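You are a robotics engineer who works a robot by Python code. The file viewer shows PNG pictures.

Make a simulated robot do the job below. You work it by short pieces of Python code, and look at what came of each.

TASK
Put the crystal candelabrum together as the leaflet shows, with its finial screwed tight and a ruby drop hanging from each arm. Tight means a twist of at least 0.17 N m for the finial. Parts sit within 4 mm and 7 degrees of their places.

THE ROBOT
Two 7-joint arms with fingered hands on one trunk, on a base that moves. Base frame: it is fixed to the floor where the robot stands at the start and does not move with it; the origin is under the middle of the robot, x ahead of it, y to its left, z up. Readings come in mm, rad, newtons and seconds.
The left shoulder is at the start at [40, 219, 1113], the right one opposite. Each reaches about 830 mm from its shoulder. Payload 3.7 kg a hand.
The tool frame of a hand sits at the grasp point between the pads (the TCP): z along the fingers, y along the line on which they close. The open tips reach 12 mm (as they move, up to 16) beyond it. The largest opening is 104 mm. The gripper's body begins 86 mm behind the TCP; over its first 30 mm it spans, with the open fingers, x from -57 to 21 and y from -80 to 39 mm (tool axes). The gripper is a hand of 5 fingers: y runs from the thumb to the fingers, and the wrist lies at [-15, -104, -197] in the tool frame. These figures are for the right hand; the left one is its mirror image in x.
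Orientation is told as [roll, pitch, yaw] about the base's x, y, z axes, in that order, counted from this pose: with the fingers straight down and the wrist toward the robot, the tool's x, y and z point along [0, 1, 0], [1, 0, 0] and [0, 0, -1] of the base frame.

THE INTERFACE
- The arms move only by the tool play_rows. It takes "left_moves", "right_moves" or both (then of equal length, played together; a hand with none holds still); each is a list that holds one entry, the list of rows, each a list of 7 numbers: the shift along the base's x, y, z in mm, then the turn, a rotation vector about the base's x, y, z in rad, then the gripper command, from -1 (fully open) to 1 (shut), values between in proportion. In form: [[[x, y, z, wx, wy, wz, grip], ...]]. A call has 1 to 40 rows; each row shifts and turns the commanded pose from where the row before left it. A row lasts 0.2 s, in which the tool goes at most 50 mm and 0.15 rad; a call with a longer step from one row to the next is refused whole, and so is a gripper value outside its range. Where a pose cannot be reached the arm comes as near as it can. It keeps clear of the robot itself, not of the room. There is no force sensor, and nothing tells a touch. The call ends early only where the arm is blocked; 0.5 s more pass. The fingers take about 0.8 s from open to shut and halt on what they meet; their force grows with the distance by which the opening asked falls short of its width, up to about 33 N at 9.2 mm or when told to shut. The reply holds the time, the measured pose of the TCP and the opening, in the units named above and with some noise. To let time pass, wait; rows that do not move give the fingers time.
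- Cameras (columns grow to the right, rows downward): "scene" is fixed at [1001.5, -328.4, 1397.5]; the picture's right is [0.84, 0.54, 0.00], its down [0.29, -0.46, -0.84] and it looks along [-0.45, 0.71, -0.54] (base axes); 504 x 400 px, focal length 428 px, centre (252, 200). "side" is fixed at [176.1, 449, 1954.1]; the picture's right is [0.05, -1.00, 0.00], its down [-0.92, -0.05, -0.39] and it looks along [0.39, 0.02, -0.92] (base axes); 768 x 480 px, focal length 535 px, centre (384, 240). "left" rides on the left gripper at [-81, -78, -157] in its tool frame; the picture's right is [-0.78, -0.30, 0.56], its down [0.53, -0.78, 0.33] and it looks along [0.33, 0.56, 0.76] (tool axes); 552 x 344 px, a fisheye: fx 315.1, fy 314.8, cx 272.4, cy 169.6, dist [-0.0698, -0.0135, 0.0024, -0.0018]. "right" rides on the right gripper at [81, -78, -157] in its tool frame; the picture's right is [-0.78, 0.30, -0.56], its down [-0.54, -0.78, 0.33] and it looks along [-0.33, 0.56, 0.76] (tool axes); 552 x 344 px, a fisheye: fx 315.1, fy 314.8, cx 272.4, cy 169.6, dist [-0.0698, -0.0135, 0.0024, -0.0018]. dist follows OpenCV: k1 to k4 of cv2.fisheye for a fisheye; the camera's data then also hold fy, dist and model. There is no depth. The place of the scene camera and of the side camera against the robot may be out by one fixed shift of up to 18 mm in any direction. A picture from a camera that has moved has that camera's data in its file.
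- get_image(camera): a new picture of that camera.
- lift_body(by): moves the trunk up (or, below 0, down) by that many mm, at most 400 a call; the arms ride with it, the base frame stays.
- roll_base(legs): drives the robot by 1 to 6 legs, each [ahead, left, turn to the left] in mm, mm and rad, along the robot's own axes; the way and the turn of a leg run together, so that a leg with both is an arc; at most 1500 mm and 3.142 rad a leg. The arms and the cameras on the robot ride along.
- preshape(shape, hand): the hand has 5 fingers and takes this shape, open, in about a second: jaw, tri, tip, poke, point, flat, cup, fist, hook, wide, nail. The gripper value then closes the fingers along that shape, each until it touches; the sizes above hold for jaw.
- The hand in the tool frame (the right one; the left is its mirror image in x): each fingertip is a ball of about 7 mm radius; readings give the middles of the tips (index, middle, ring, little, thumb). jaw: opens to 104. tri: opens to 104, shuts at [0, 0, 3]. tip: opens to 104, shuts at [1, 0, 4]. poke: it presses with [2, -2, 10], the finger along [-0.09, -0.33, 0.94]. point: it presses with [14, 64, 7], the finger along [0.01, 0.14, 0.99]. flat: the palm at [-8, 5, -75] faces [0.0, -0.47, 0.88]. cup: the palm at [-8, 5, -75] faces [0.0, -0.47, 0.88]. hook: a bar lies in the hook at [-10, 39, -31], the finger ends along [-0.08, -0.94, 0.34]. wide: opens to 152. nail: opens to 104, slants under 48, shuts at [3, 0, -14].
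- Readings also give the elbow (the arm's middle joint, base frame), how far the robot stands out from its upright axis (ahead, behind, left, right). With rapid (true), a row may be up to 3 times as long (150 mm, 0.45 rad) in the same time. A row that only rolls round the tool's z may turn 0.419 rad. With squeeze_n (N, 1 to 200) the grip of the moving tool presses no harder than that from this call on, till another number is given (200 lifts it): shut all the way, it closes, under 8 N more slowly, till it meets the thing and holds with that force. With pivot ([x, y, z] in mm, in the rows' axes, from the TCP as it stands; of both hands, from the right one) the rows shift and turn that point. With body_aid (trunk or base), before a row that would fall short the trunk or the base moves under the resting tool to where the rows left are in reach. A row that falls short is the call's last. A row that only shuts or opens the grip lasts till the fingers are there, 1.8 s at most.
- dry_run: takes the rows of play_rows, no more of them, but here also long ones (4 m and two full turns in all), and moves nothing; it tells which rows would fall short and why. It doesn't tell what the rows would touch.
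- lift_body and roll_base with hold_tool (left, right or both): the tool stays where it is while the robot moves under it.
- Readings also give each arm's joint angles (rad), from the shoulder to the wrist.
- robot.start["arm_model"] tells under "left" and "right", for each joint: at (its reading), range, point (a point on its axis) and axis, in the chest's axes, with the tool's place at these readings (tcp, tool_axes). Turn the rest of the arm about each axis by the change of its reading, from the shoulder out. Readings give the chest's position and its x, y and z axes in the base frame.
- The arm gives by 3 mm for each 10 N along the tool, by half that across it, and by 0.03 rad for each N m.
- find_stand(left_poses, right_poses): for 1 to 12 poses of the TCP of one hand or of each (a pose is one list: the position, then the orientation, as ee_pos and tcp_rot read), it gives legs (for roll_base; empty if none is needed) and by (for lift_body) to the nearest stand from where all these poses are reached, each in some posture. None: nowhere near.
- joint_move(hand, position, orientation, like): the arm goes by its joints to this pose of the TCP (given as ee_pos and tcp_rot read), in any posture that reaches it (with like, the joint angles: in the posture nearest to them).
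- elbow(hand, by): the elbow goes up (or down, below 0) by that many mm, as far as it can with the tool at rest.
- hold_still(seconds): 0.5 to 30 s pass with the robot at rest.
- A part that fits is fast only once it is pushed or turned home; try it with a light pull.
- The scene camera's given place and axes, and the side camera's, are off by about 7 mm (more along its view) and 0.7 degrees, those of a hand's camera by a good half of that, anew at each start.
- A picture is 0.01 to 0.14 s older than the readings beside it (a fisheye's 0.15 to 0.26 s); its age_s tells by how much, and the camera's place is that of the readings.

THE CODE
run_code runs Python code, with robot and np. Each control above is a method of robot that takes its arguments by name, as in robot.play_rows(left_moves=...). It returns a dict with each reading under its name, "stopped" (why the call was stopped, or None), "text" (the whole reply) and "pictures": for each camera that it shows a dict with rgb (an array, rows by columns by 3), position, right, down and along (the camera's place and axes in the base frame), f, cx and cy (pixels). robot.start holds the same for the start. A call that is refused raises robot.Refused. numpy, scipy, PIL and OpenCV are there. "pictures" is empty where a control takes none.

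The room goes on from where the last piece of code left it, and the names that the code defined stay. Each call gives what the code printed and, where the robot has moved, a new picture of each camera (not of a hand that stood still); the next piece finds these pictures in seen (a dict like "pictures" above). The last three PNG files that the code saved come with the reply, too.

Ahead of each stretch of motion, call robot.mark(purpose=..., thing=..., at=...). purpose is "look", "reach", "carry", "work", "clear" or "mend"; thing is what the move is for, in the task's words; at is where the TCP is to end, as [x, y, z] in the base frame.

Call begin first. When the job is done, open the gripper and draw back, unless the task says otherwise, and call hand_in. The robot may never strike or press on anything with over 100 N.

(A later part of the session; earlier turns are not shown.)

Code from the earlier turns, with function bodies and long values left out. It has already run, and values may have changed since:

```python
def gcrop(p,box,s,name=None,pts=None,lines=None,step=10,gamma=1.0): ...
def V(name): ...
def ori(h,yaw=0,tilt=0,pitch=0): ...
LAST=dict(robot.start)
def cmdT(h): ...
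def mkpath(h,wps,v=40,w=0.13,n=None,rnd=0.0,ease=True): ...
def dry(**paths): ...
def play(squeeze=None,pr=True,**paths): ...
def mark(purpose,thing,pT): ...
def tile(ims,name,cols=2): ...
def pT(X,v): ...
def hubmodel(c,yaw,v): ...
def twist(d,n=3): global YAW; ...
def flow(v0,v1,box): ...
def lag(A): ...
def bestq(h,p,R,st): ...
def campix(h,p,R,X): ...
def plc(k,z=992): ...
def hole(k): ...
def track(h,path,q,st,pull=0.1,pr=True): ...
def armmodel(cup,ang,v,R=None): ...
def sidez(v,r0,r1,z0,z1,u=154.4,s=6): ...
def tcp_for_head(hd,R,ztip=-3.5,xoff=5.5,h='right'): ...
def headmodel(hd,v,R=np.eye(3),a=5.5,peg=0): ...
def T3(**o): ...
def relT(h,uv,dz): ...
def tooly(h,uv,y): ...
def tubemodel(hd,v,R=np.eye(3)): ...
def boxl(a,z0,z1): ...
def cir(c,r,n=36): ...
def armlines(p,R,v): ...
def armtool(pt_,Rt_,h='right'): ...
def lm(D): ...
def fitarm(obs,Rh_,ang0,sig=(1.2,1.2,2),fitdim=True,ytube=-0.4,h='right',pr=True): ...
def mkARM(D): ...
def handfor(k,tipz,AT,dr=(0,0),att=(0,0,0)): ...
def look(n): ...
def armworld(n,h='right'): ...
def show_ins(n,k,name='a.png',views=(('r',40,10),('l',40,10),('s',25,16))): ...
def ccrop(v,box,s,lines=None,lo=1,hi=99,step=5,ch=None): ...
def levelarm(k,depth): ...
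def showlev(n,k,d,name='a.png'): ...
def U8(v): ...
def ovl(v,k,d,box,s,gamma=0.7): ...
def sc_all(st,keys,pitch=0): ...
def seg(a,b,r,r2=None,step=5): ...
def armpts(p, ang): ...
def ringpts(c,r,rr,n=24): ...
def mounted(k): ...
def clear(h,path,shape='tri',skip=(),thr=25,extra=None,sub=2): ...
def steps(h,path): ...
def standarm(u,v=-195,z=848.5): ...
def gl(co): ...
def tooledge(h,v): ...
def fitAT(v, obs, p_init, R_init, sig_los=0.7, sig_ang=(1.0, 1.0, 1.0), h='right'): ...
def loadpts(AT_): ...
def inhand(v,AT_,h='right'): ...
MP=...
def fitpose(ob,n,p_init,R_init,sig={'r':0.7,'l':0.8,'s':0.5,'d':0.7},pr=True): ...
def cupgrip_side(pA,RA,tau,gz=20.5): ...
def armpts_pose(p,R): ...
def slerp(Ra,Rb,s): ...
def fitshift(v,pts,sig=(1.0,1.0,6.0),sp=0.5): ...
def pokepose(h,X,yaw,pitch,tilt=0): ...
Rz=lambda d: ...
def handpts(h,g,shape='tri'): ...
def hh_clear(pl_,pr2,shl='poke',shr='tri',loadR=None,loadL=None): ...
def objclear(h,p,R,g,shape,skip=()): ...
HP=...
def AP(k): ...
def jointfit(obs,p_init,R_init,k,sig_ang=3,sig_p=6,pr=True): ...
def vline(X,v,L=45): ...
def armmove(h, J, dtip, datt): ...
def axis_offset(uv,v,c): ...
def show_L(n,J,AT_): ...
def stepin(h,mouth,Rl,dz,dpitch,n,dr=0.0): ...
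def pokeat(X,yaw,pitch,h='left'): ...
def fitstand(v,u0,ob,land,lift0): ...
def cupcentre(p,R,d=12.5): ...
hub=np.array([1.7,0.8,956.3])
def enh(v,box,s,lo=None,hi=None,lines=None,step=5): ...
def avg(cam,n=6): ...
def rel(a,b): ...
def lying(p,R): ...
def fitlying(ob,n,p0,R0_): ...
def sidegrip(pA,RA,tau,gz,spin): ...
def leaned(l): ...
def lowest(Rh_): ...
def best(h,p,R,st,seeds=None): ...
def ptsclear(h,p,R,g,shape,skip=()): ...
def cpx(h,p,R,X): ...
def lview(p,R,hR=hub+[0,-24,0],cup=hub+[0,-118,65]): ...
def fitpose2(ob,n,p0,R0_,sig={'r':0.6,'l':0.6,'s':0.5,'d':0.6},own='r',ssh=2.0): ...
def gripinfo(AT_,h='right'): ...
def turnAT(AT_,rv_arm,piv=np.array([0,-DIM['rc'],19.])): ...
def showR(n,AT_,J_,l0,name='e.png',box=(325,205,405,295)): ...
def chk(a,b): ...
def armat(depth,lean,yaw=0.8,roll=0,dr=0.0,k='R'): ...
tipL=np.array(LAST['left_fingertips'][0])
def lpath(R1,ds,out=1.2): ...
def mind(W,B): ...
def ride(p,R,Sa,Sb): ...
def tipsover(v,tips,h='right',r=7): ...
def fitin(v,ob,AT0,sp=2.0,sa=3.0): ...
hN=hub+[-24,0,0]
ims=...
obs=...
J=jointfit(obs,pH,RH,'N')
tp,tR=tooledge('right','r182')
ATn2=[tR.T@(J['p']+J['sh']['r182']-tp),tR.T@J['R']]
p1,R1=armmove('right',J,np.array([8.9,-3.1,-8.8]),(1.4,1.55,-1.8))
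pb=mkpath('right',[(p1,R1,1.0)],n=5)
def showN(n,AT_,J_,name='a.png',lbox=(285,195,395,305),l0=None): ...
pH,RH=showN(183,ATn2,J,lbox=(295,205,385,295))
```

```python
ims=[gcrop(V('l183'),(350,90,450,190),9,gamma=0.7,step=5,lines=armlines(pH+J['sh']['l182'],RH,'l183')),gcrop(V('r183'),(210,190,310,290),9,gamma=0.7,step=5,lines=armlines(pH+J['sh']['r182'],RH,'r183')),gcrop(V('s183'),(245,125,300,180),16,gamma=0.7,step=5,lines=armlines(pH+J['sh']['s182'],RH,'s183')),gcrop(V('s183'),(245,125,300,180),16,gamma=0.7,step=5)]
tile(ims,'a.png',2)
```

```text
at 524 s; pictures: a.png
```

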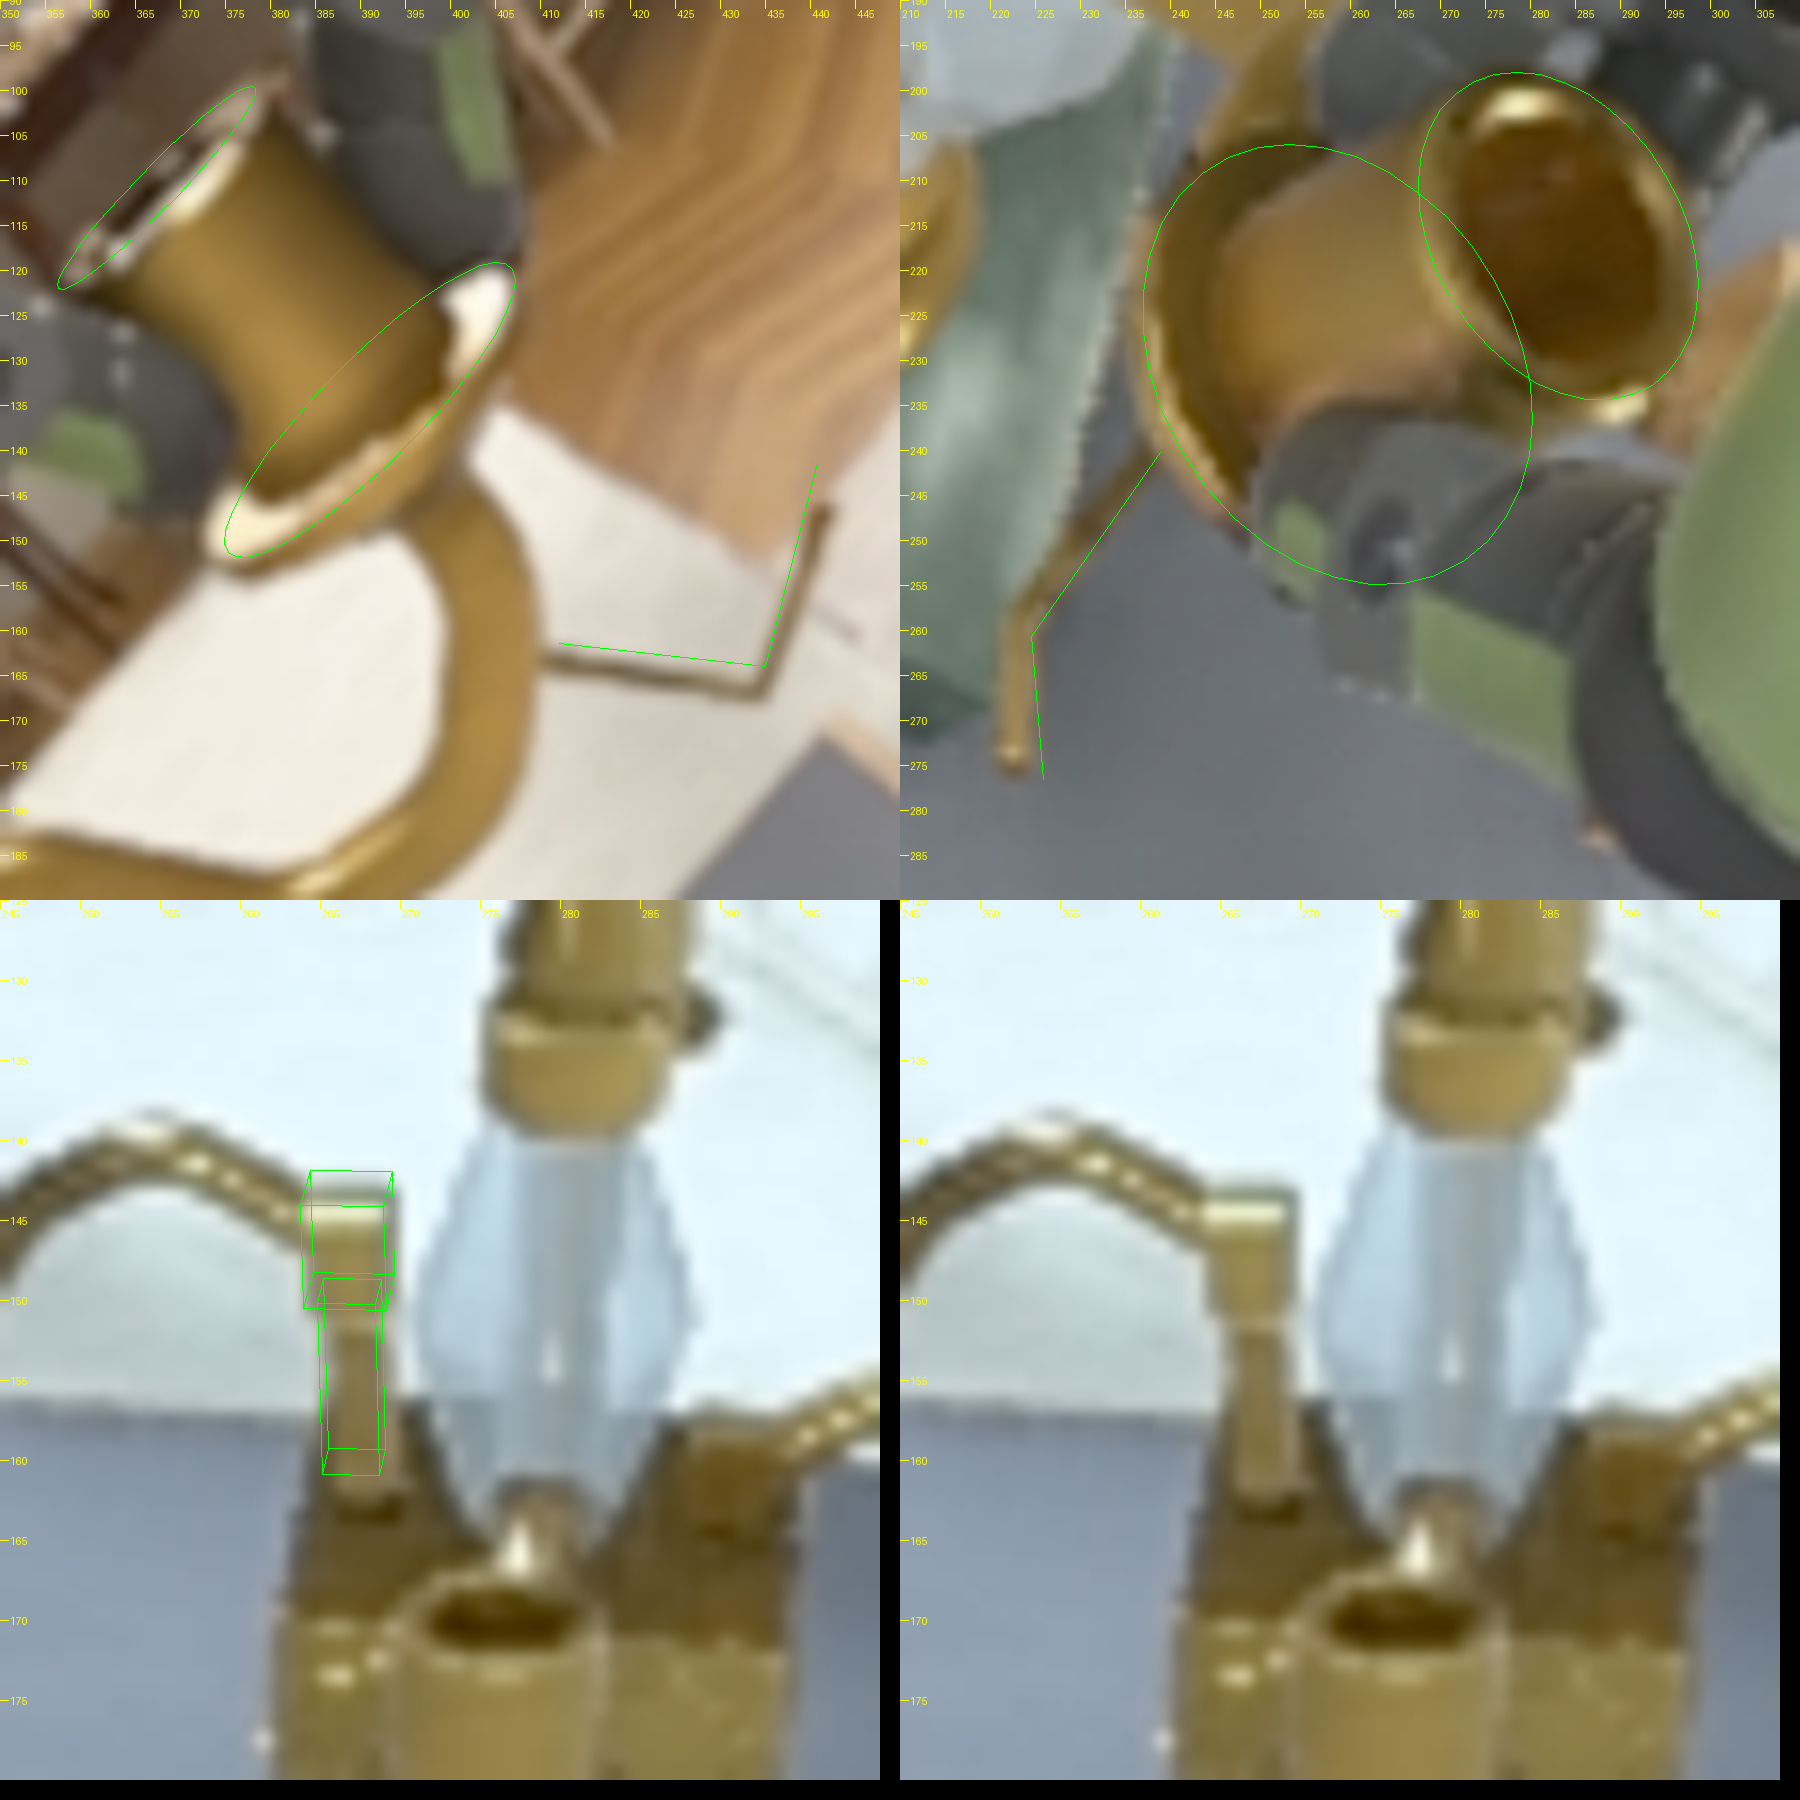

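```python
obs={'l183':{'h0':(312.2,222.5,0.7),'h1':(324.3,233.5,0.6),'tip':(343.9,252.0,0.5),'cup':(368.7,110.7,1.0),'fl':(390.3,135.5,1.0),'ht':(441.3,146.3,1.0),'hb':(434,167,1.0),'hN':(349.5,259.8,0.4),'cNL':(361.4,274.2,0.8),'cNR':(355,235.5,0.8)},
     'r183':{'h0':(280,143.8,0.6),'tip':(254.8,164.5,0.5),'cup':(282.7,216.3,0.8),'fl':(258,229.5,1.0),'ht':(222.5,274.3,0.8),'hb':(222.5,259,1.0),'hN':(246,164.3,0.4)},
     's183':{'h0':(266.7,144.0,0.4),'tip':(267.4,160.8,0.5),'hN':(268,162.5,0.4),'bNR':(261.4,181.7,0.7)}}
J=jointfit(obs,pH,RH,'N'); J['n']=183
tp,tR=tooledge('right','r183'); ATn3=[tR.T@(J['p']+J['sh']['r183']-tp),tR.T@J['R']]; gripinfo(ATn3)
r0,Rr0=cmdT('right')
for o in [(-57,-2,42),(-70,-10,42),(-75,-12,45),(-80,-15,45),(-90,-20,50)]:
    R=ori('left',*o); fd=R@np.array([0.09,-0.33,0.94]); out=[]
    for z,dz in ((1012,0),(1000,-8),(978,-10)):
        P_=np.array([hub[0]-25.5,hub[1],z])-R@tipL
        out.append((objclear('left',P_,R,-1,'poke'),hh_clear([(P_,R,-1)],[(r0+[0,0,dz],Rr0,0.7 if z>990 else 0.2)])[0],cpx('left',P_,R,hN)))
    c=P_+R@[-81,-78,-157]+[0,0,30]; d=c-hN
    print(o,'slant',round(np.degrees(np.arccos(-fd[2]))),np.round(fd,2),'az',round(np.degrees(np.arctan2(d[1],-d[0]))),'el',round(np.degrees(np.arctan2(d[2],np.hypot(*d[:2])))),out)
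```

```text
res [-0.  -0.5 -0.5 -0.6  0.1 -0.6 -0.9  1.9  1.   1.9  0.7 -1.8  1.6  0.  -0.2  0.5 -0.4 -0.2 -0.2 -0.7 -0.2 -0.5 -0.3 -0.5  0.2 -0.4  0.5  0.1  0.2  0.6 -0.1  0.2 -0.3  0.5  0.3  0.4  0.1 -0.2 -0.2 -0.4 -0.2  0. ]
hub yaw 0.48 cam shifts {'l183': array([ 0.2,  0.8, -0.2]), 'r183': array([ 0.9, -1.6, -0.7]), 's183': array([-0.2, -0.2, -0.1])}
tip-hole [-0.57 -5.78  6.97] att (cup down+, roll, yaw) [ 3.51  0.69 -3.26] sd [0.39 0.61 0.41 0.51 0.21 0.28]
in tool
 [[-1.   -0.02 -0.  ]
 [-0.02  0.99  0.17]
 [ 0.    0.17 -0.99]] cup top [-2.8  5.6 -6.6]
    [-10.7  11.1  -8.5] 15.4 134
    [ 6.6  9.9 -7.5] 11.9 56
    [ -2.3 -19.2 -12.3] 19.3 -97
(-57, -2, 42) slant 24 [ 0.31 -0.25 -0.92] az 29 el 32 [((4.9, 'index', 'finial'), 32.7, [328, 282]), ((2.1, 'index', 'crystal'), 32.1, [318, 271]), ((-1.1, 'index', 'crystal'), 24.5, [299, 250])]
(-70, -10, 42) slant 26 [ 0.36 -0.26 -0.9 ] az 35 el 29 [((5.5, 'index', 'finial'), 31.2, [335, 278]), ((2.7, 'index', 'crystal'), 30.5, [323, 269]), ((-0.4, 'index', 'crystal'), 22.1, [301, 249])]
(-75, -12, 45) slant 30 [ 0.38 -0.32 -0.87] az 39 el 26 [((5.8, 'index', 'finial'), 32.8, [336, 281]), ((3.1, 'index', 'crystal'), 32.0, [324, 270]), ((-0.2, 'index', 'crystal'), 24.1, [302, 249])]
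(-80, -15, 45) slant 31 [ 0.39 -0.33 -0.86] az 42 el 25 [((6.1, 'index', 'finial'), 32.5, [338, 279]), ((3.4, 'index', 'crystal'), 31.8, [326, 269]), ((0.1, 'index', 'crystal'), 24.0, [303, 249])]
(-90, -20, 50) slant 37 [ 0.41 -0.44 -0.8 ] az 48 el 20 [((6.6, 'index', 'finial'), 38.0, [340, 283]), ((4.0, 'index', 'crystal'), 37.1, [327, 272]), ((0.6, 'index', 'crystal'), 30.6, [303, 250])]
at 524 s; pictures: none, as the robot has not moved
```

```python
p1,R1=armmove('right',J,np.array([0.45,5.5,-3.3]),(-0.4,-0.4,3.2))
mark('carry','last arm',p1)
pb=mkpath('right',[(p1,R1,1.0)],n=5)
play(right=pb+[pb[-1]]); look(184); print(LAST['right_fingertips'])
pH,RH=showN(184,ATn3,J,lbox=(295,205,385,295))
print('own cup',flow('r183','r184',(262,197,303,238)),'head',flow('r183','r184',(268,134,286,156)))
```

```text
t=526.0 right T [-122.7     1.29 1016.  ] d [-0.51  0.18 -1.26] drot [-0.    0.15  0.03] w 17.4 q [ 1.48  0.37 -1.37  2.05  0.7  -1.65  1.4 ] elb [-300. -304. 1126.] chest 1157.7
[[7.7, 15.3, 3.6], [-9.8, 14.3, 3.1], [-25.3, -5.6, -65.7], [-37.2, -6.1, -71.1], [-0.2, -15.3, 2.3]]
by readings: tip-hole [0.9 0.9 1.7]
l184 {'h0': [315.0, 231.1], 'h1': [327.0, 242.0], 'tip': [347.3, 260.3], 'cup': [370.7, 118.8], 'fl': [394.2, 143.5], 'ht': [444.1, 149.5], 'hb': [438.1, 172.2]} {'hN': [349.4, 260.1], 'cNL': [361.2, 273.9], 'cNR': [354.7, 235.1]}
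r184 {'h0': [279.9, 143.5], 'h1': [270.3, 151.4], 'tip': [254.7, 164.3], 'cup': [282.9, 216.0], 'fl': [258.5, 229.6], 'ht': [222.6, 274.8], 'hb': [222.4, 259.2]} {'hN': [254.3, 166.4], 'cNL': [222.3, 153.6], 'cNR': [280.0, 192.3]}
s184 {'h0': [268.0, 145.2], 'h1': [268.1, 151.1], 'tip': [268.4, 161.5], 'cup': [223.6, 130.3], 'fl': [224.5, 141.5], 'ht': [213.5, 155.2], 'hb': [221.0, 159.4]} {'hN': [267.9, 162.4], 'cNL': [264.9, 155.1], 'cNR': [261.6, 169.5]}
own cup (array([-0.09,  0.02], dtype=float32), 0.977) head (array([ 0.73, -0.21], dtype=float32), 0.7)
at 526 s; pictures: scene, right, side, a.png
```

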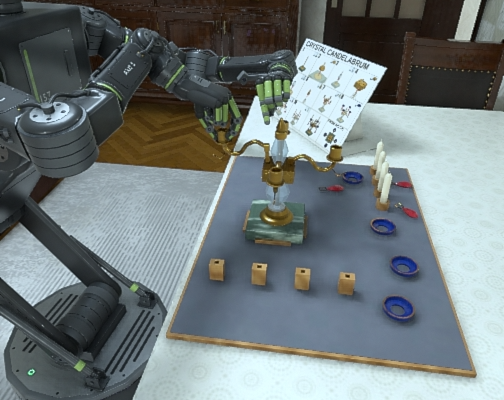

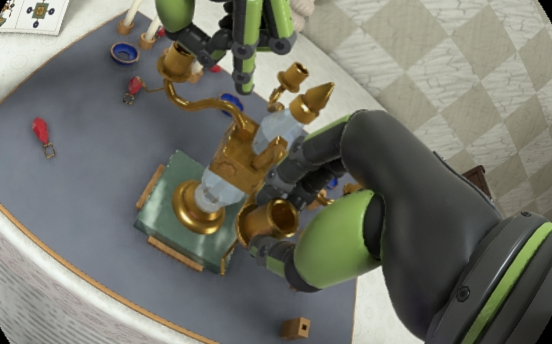

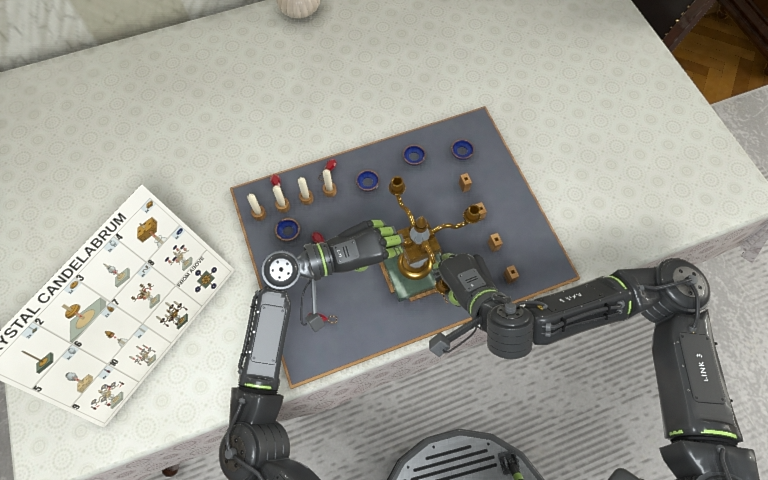

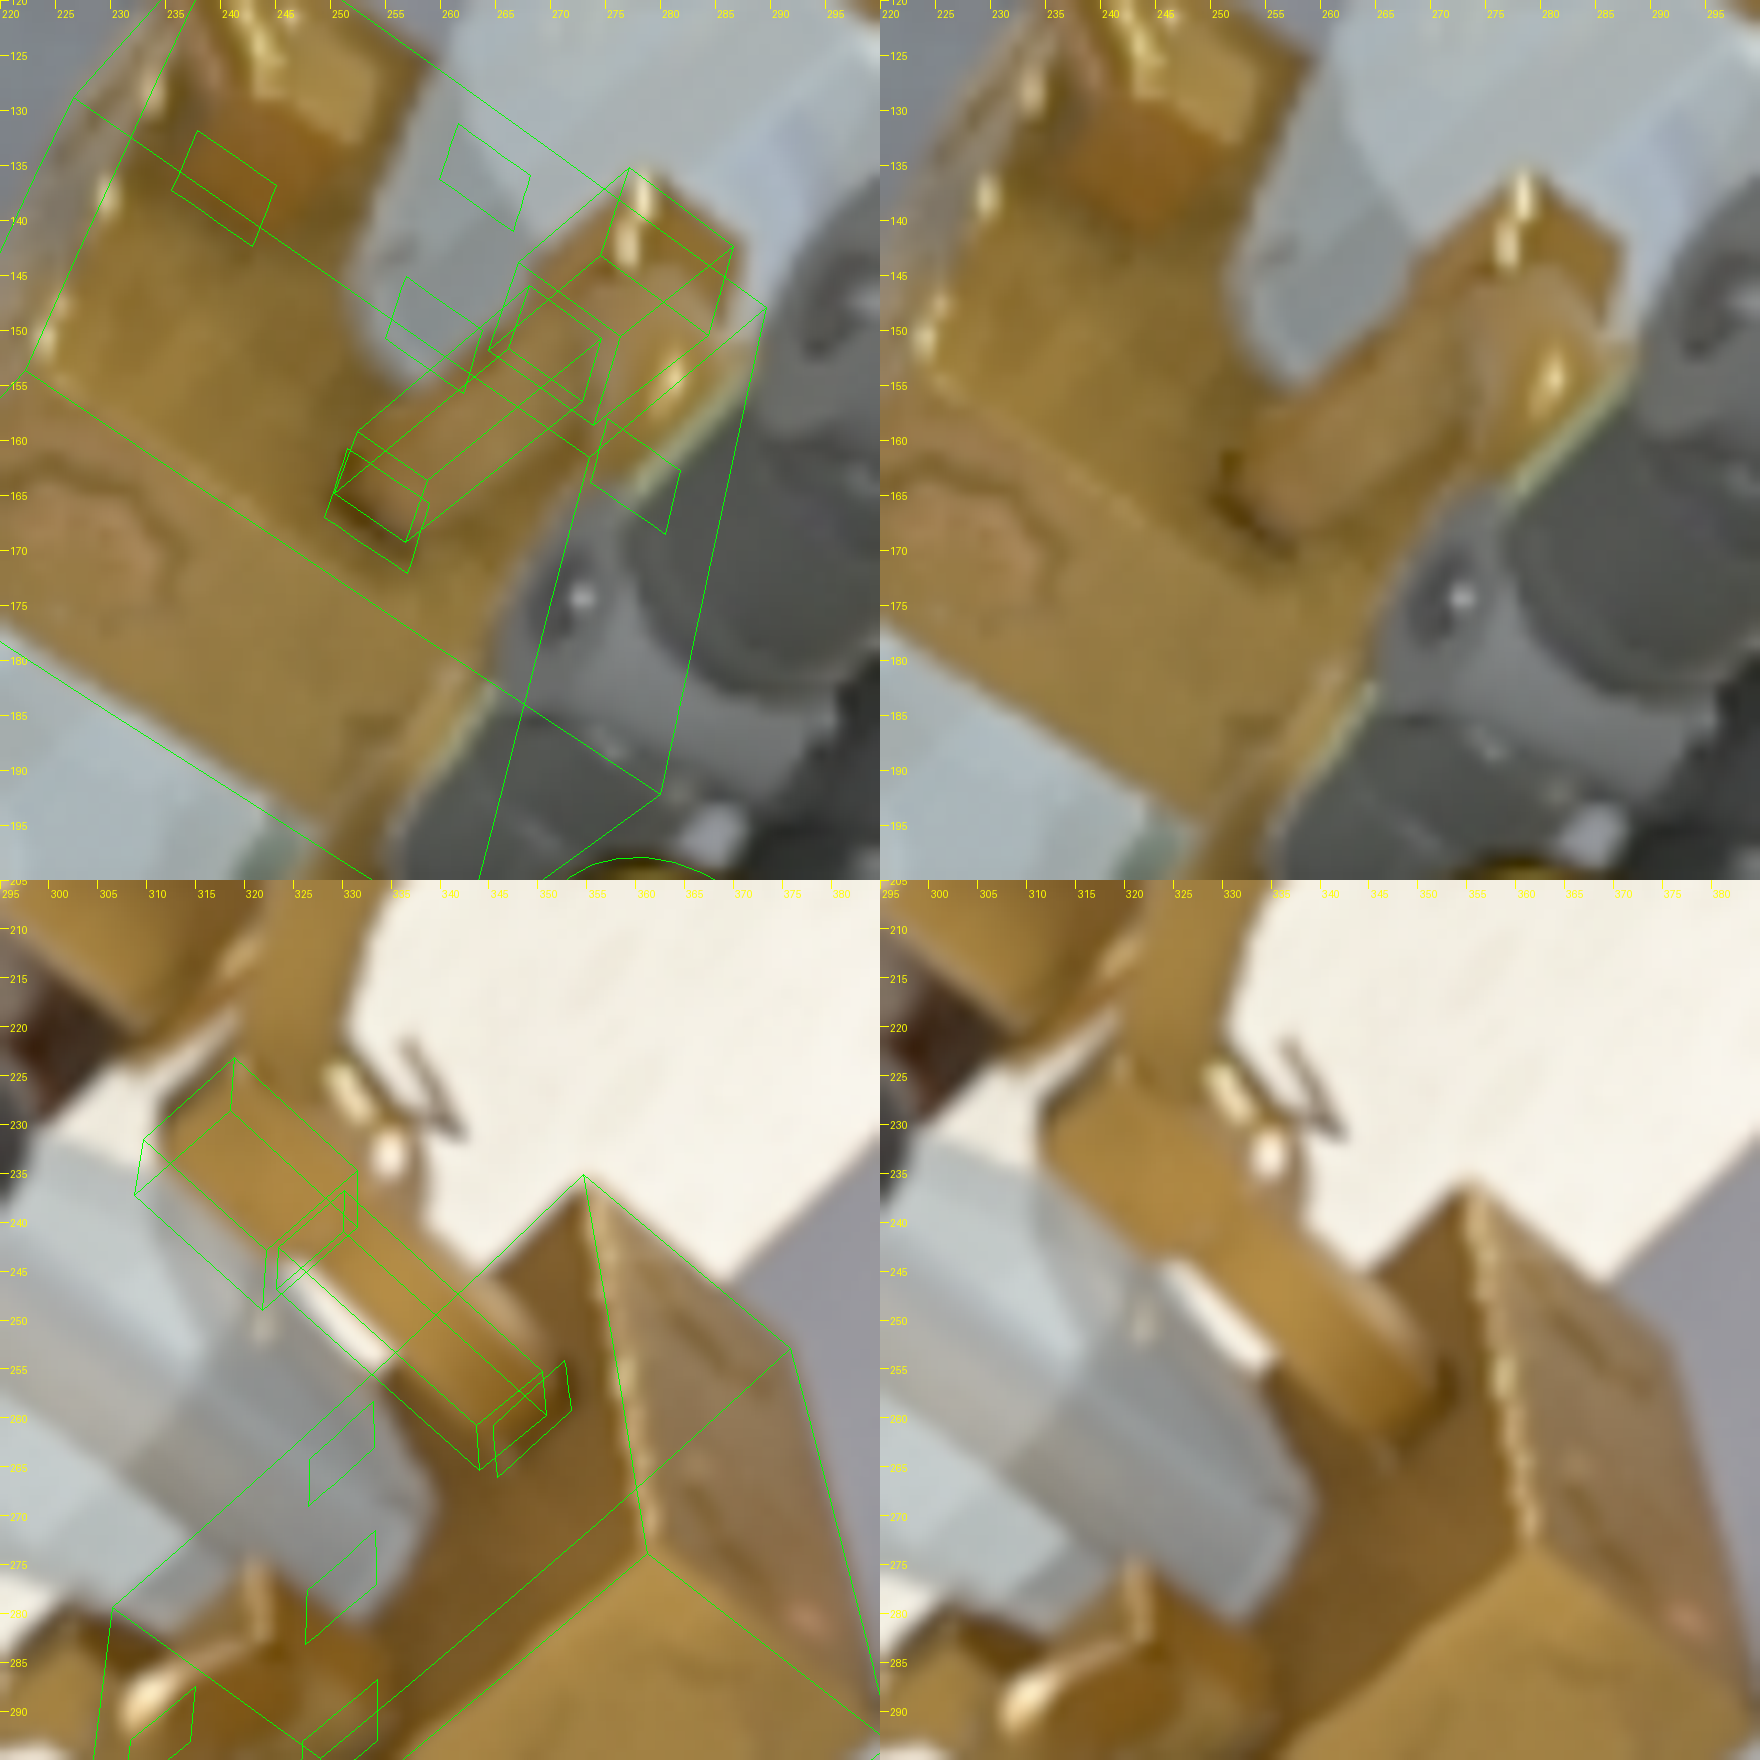

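```python
obs={'l184':{'h0':(316.2,228.5,0.6),'h1':(328.1,239.4,0.6),'tip':(348.0,257.4,0.5),'hN':(349.55,259.9,0.3),'cNL':(361.4,274.3,0.8),'cNR':(355,235.6,0.8)},
     'r184':{'h0':(280.8,143.6,0.6),'tip':(255.6,164.2,0.5),'cup':(282.6,216.3,0.8),'fl':(258,229.5,1.0),'ht':(222.3,274.3,0.8),'hN':(254.5,166.2,0.5),'cNL':(223,154.3,1.0)}}
J2=jointfit(obs,pH,RH,'N',sig_ang=1.0); J2['n']=184
tile([gcrop(V('s184'),(250,135,290,175),20,gamma=0.7,step=5),gcrop(V('s183'),(250,135,290,175),20,gamma=0.7,step=5)],'a.png',2)
```

```text
res [-0.6 -0.2 -0.4 -0.1 -0.   0.6  0.5  0.2  0.  -0.7  0.  -0.7  0.  -0.  -0.2  0.5  0.1 -0.3  0.2  0.2 -0.4  0.9  0.3 -0.5 -0.3 -1.1]
hub yaw 0.64 cam shifts {'l184': array([ 0.5, -0.5, -0.9]), 'r184': array([ 2. , -1.9, -1. ])}
tip-hole [-1.    0.93  3.19] att (cup down+, roll, yaw) [ 3.15  0.46 -0.69] sd [0.44 0.72 0.47 0.5  0.29 0.29]
at 526 s; pictures: a.png
```

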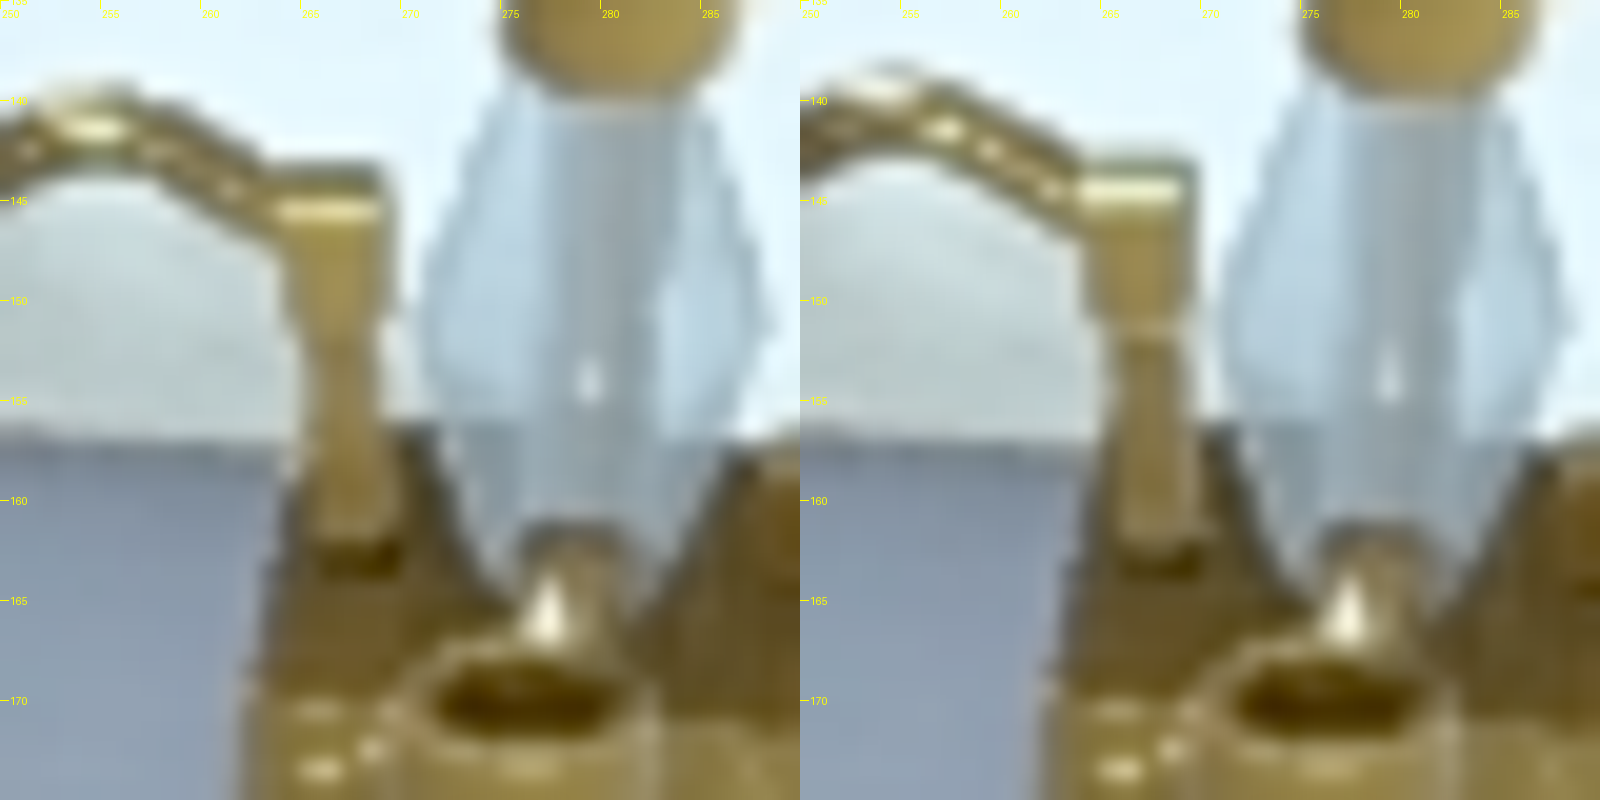

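```python
pb=[]
for d,s in [((0.6,-0.3,-0.4),0.4),((1.0,-0.45,-1.4),0.8),((1.1,-0.45,-3.0),1),((1.2,-0.45,-4.6),1),((1.25,-0.45,-5.5),1)]:
    pb.append(armmove('right',J2,np.array(d),np.array([-0.7,-0.3,0.4])*s)+(1.0,))
RP=ori('left',-74,-11,43)
l0,Rl0=cmdT('left')
Xh=np.array([-26,0.8,1008.])
pa=mkpath('left',[(Xh+[-5,14,9]-slerp(Rl0,RP,0.8)@tipL,slerp(Rl0,RP,0.8),-1),(Xh-RP@tipL,RP,-1)],v=13,w=0.1,rnd=0.8)
pb=pb+[pb[-1]]*(len(pa)-len(pb))
clear('left',pa,'poke',thr=30); hc=hh_clear(pa,[(p,R,0.7) for p,R,g in pb],loadR=loadpts(ATn3)); t_=dry(left=pa,right=pb).split('\n')[0]; print(hc,t_,steps('left',pa))
if t_.startswith('every') and hc[0]>0:
    mark('work','last arm into the hub',pb[-1][0])
    play(left=pa+[pa[-1]],right=pb+[pb[-1]]); look(185); print(LAST['right_fingertips'],LAST['left_fingertips'][0])
    print('own cup',flow('r184','r185',(262,197,303,238)),'head',flow('r184','r185',(268,134,286,156)),'hub',flow('r184','r185',(215,120,250,165)))
    tpl,tRl=tooledge('left','l185'); c0=tpl+tRl@np.array(LAST['left_fingertips'][0]); print('left tip rel hub',np.round(c0-hub,1))
    ims=[gcrop(V('r185'),(235,105,315,185),11,gamma=0.7,step=5),gcrop(V('s185'),(245,125,295,175),17.6,gamma=0.7,step=5,pts=[pT(c0,'s185')]),gcrop(V('l185'),(265,200,365,300),8.8,gamma=0.7,step=5,pts=[pT(c0,'l185')])]
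    tile(ims,'a.png',2)
```

```text
left 8 rows; close: {'finial': (8.5, 'index', 8), 'crystal': (7.4, 'index', 8)}
(8.3, 'index', 'load', 7) every row is in reach (10.2, 0.089)
t=528.8 left T [ -23.56    4.52 1010.6 ] d [1.99 0.4  0.64] drot [-0.3  -0.09  0.13] w 0.0 q [ 1.19  0.75 -1.28  1.68  1.88 -0.25 -0.73] elb [-284.  435. 1066.] chest 1158.0
t=528.8 right T [-120.14   -0.32 1013.  ] d [ 0.08 -0.6   0.03] drot [-0.22  0.13  0.04] w 17.5 q [ 1.48  0.38 -1.39  2.03  0.71 -1.63  1.39] elb [-299. -306. 1128.] chest 1158.0
[[8.3, 14.0, 3.6], [-9.1, 13.9, 2.2], [-25.3, -5.6, -65.7], [-37.2, -6.1, -71.1], [1.4, -16.2, 3.4]] [-1.4, -1.7, 3.9]
own cup (array([-2.06,  1.21], dtype=float32), 0.918) head None hub (array([ 0.77, -3.59], dtype=float32), 0.703)
left tip rel hub [-27.5   2.6  47.8]
at 529 s; pictures: scene, right, left, side, a.png
```

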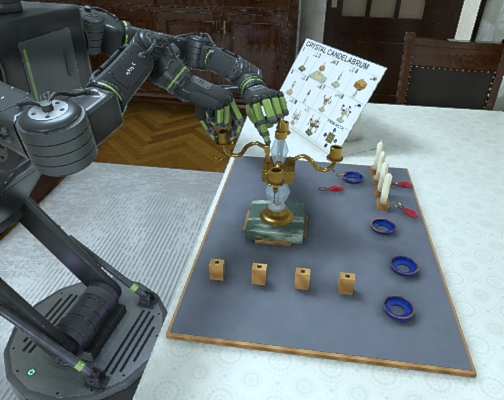

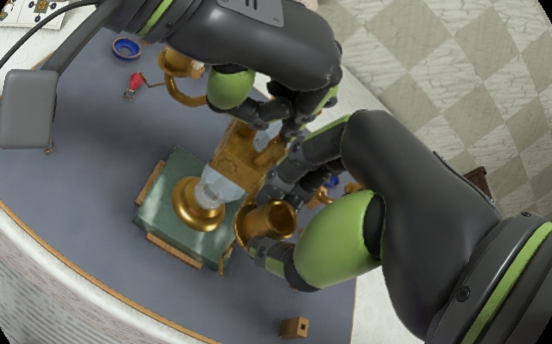

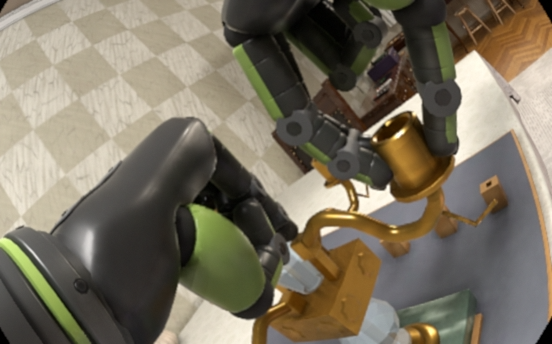

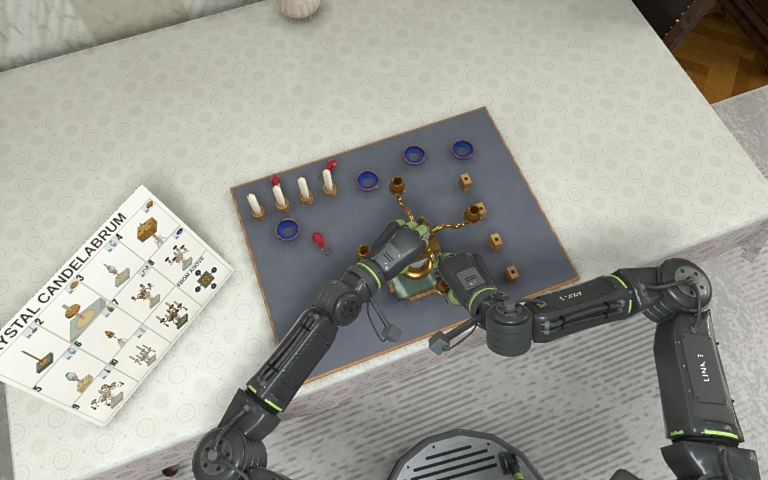

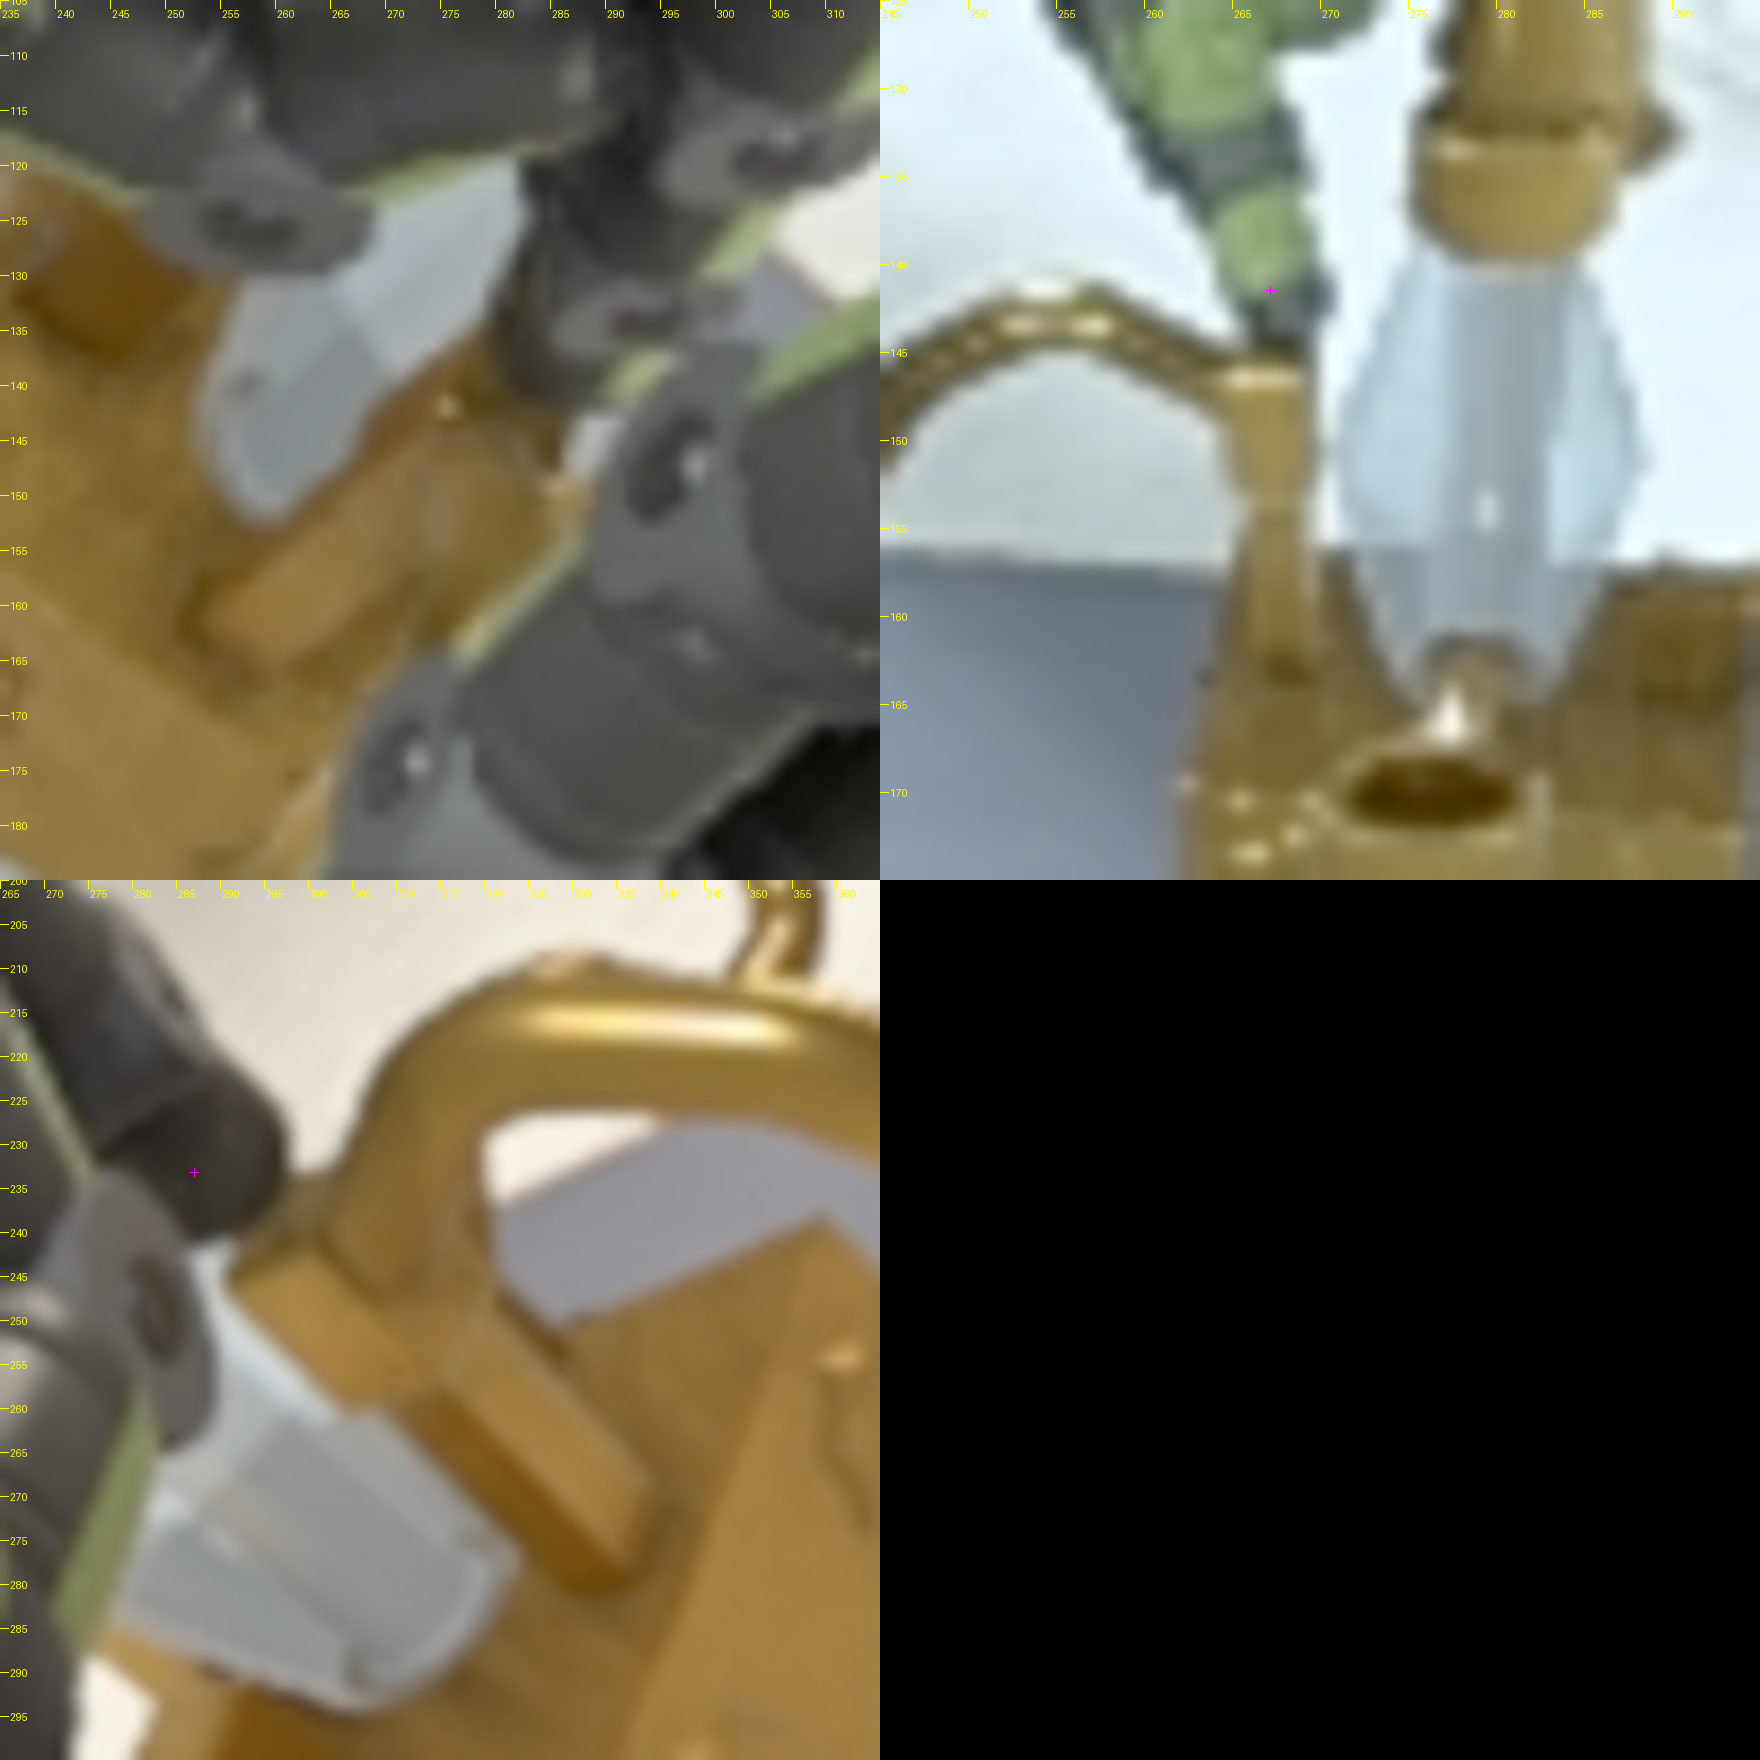

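```python
pH,RH=armat(0,4.5,k='N')
ims=[gcrop(V('l185'),(280,220,390,345),7,gamma=0.7,step=5,lines=armlines(pH,RH,'l185')+hubmodel(hub,0.8,'l185')),gcrop(V('l185'),(365,105,505,235),6.3,gamma=0.7,step=10,lines=armlines(pH,RH,'l185')),
     gcrop(V('r185'),(210,125,310,290),5.3,gamma=0.7,step=10,lines=armlines(pH+J2['sh']['r184'],RH,'r185')+hubmodel(hub+J2['sh']['r184'],0.8,'r185')),gcrop(V('s185'),(200,115,290,175),9.8,gamma=0.7,step=5,lines=armlines(pH,RH,'s185'))]
tile(ims,'a.png',2)
for v in ('l185','r185','s185'): print(v,{k:np.round(pT(pH+RH@MP[k],v),1).tolist() for k in ('h0','h1','tip','cup','fl','ht','hb')},{k:np.round(pT(hub+Rz(0.8)@np.array(HP[k],float),v),1).tolist() for k in ('hN','cNL','cNR','bNL','bNR')})
```

```text
l185 {'h0': [298.3, 239.0], 'h1': [312.1, 253.1], 'tip': [334.5, 275.6], 'cup': [394.2, 128.3], 'fl': [424.3, 172.3], 'ht': [496.7, 199.6], 'hb': [477.1, 224.2]} {'hN': [334.5, 275.6], 'cNL': [328.4, 313.6], 'cNR': [357.8, 236.6], 'bNL': [357.2, 335.1], 'bNR': [380.9, 260.1]}
r185 {'h0': [279.0, 143.2], 'h1': [269.4, 150.8], 'tip': [253.8, 163.2], 'cup': [277.4, 221.0], 'fl': [253.6, 233.0], 'ht': [217.7, 276.8], 'hb': [218.3, 260.6]} {'hN': [253.8, 163.2], 'cNL': [221.4, 149.8], 'cNR': [279.6, 189.9], 'bNL': [206.0, 166.2], 'bNR': [261.2, 202.8]}
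s185 {'h0': [267.1, 145.9], 'h1': [267.4, 151.9], 'tip': [268.0, 162.3], 'cup': [222.4, 132.1], 'fl': [223.7, 143.4], 'ht': [213.1, 157.4], 'hb': [220.6, 161.4]} {'hN': [268.0, 162.3], 'cNL': [265.0, 155.0], 'cNR': [261.7, 169.4], 'bNL': [264.7, 166.8], 'bNR': [261.4, 181.7]}
at 529 s; pictures: a.png
```

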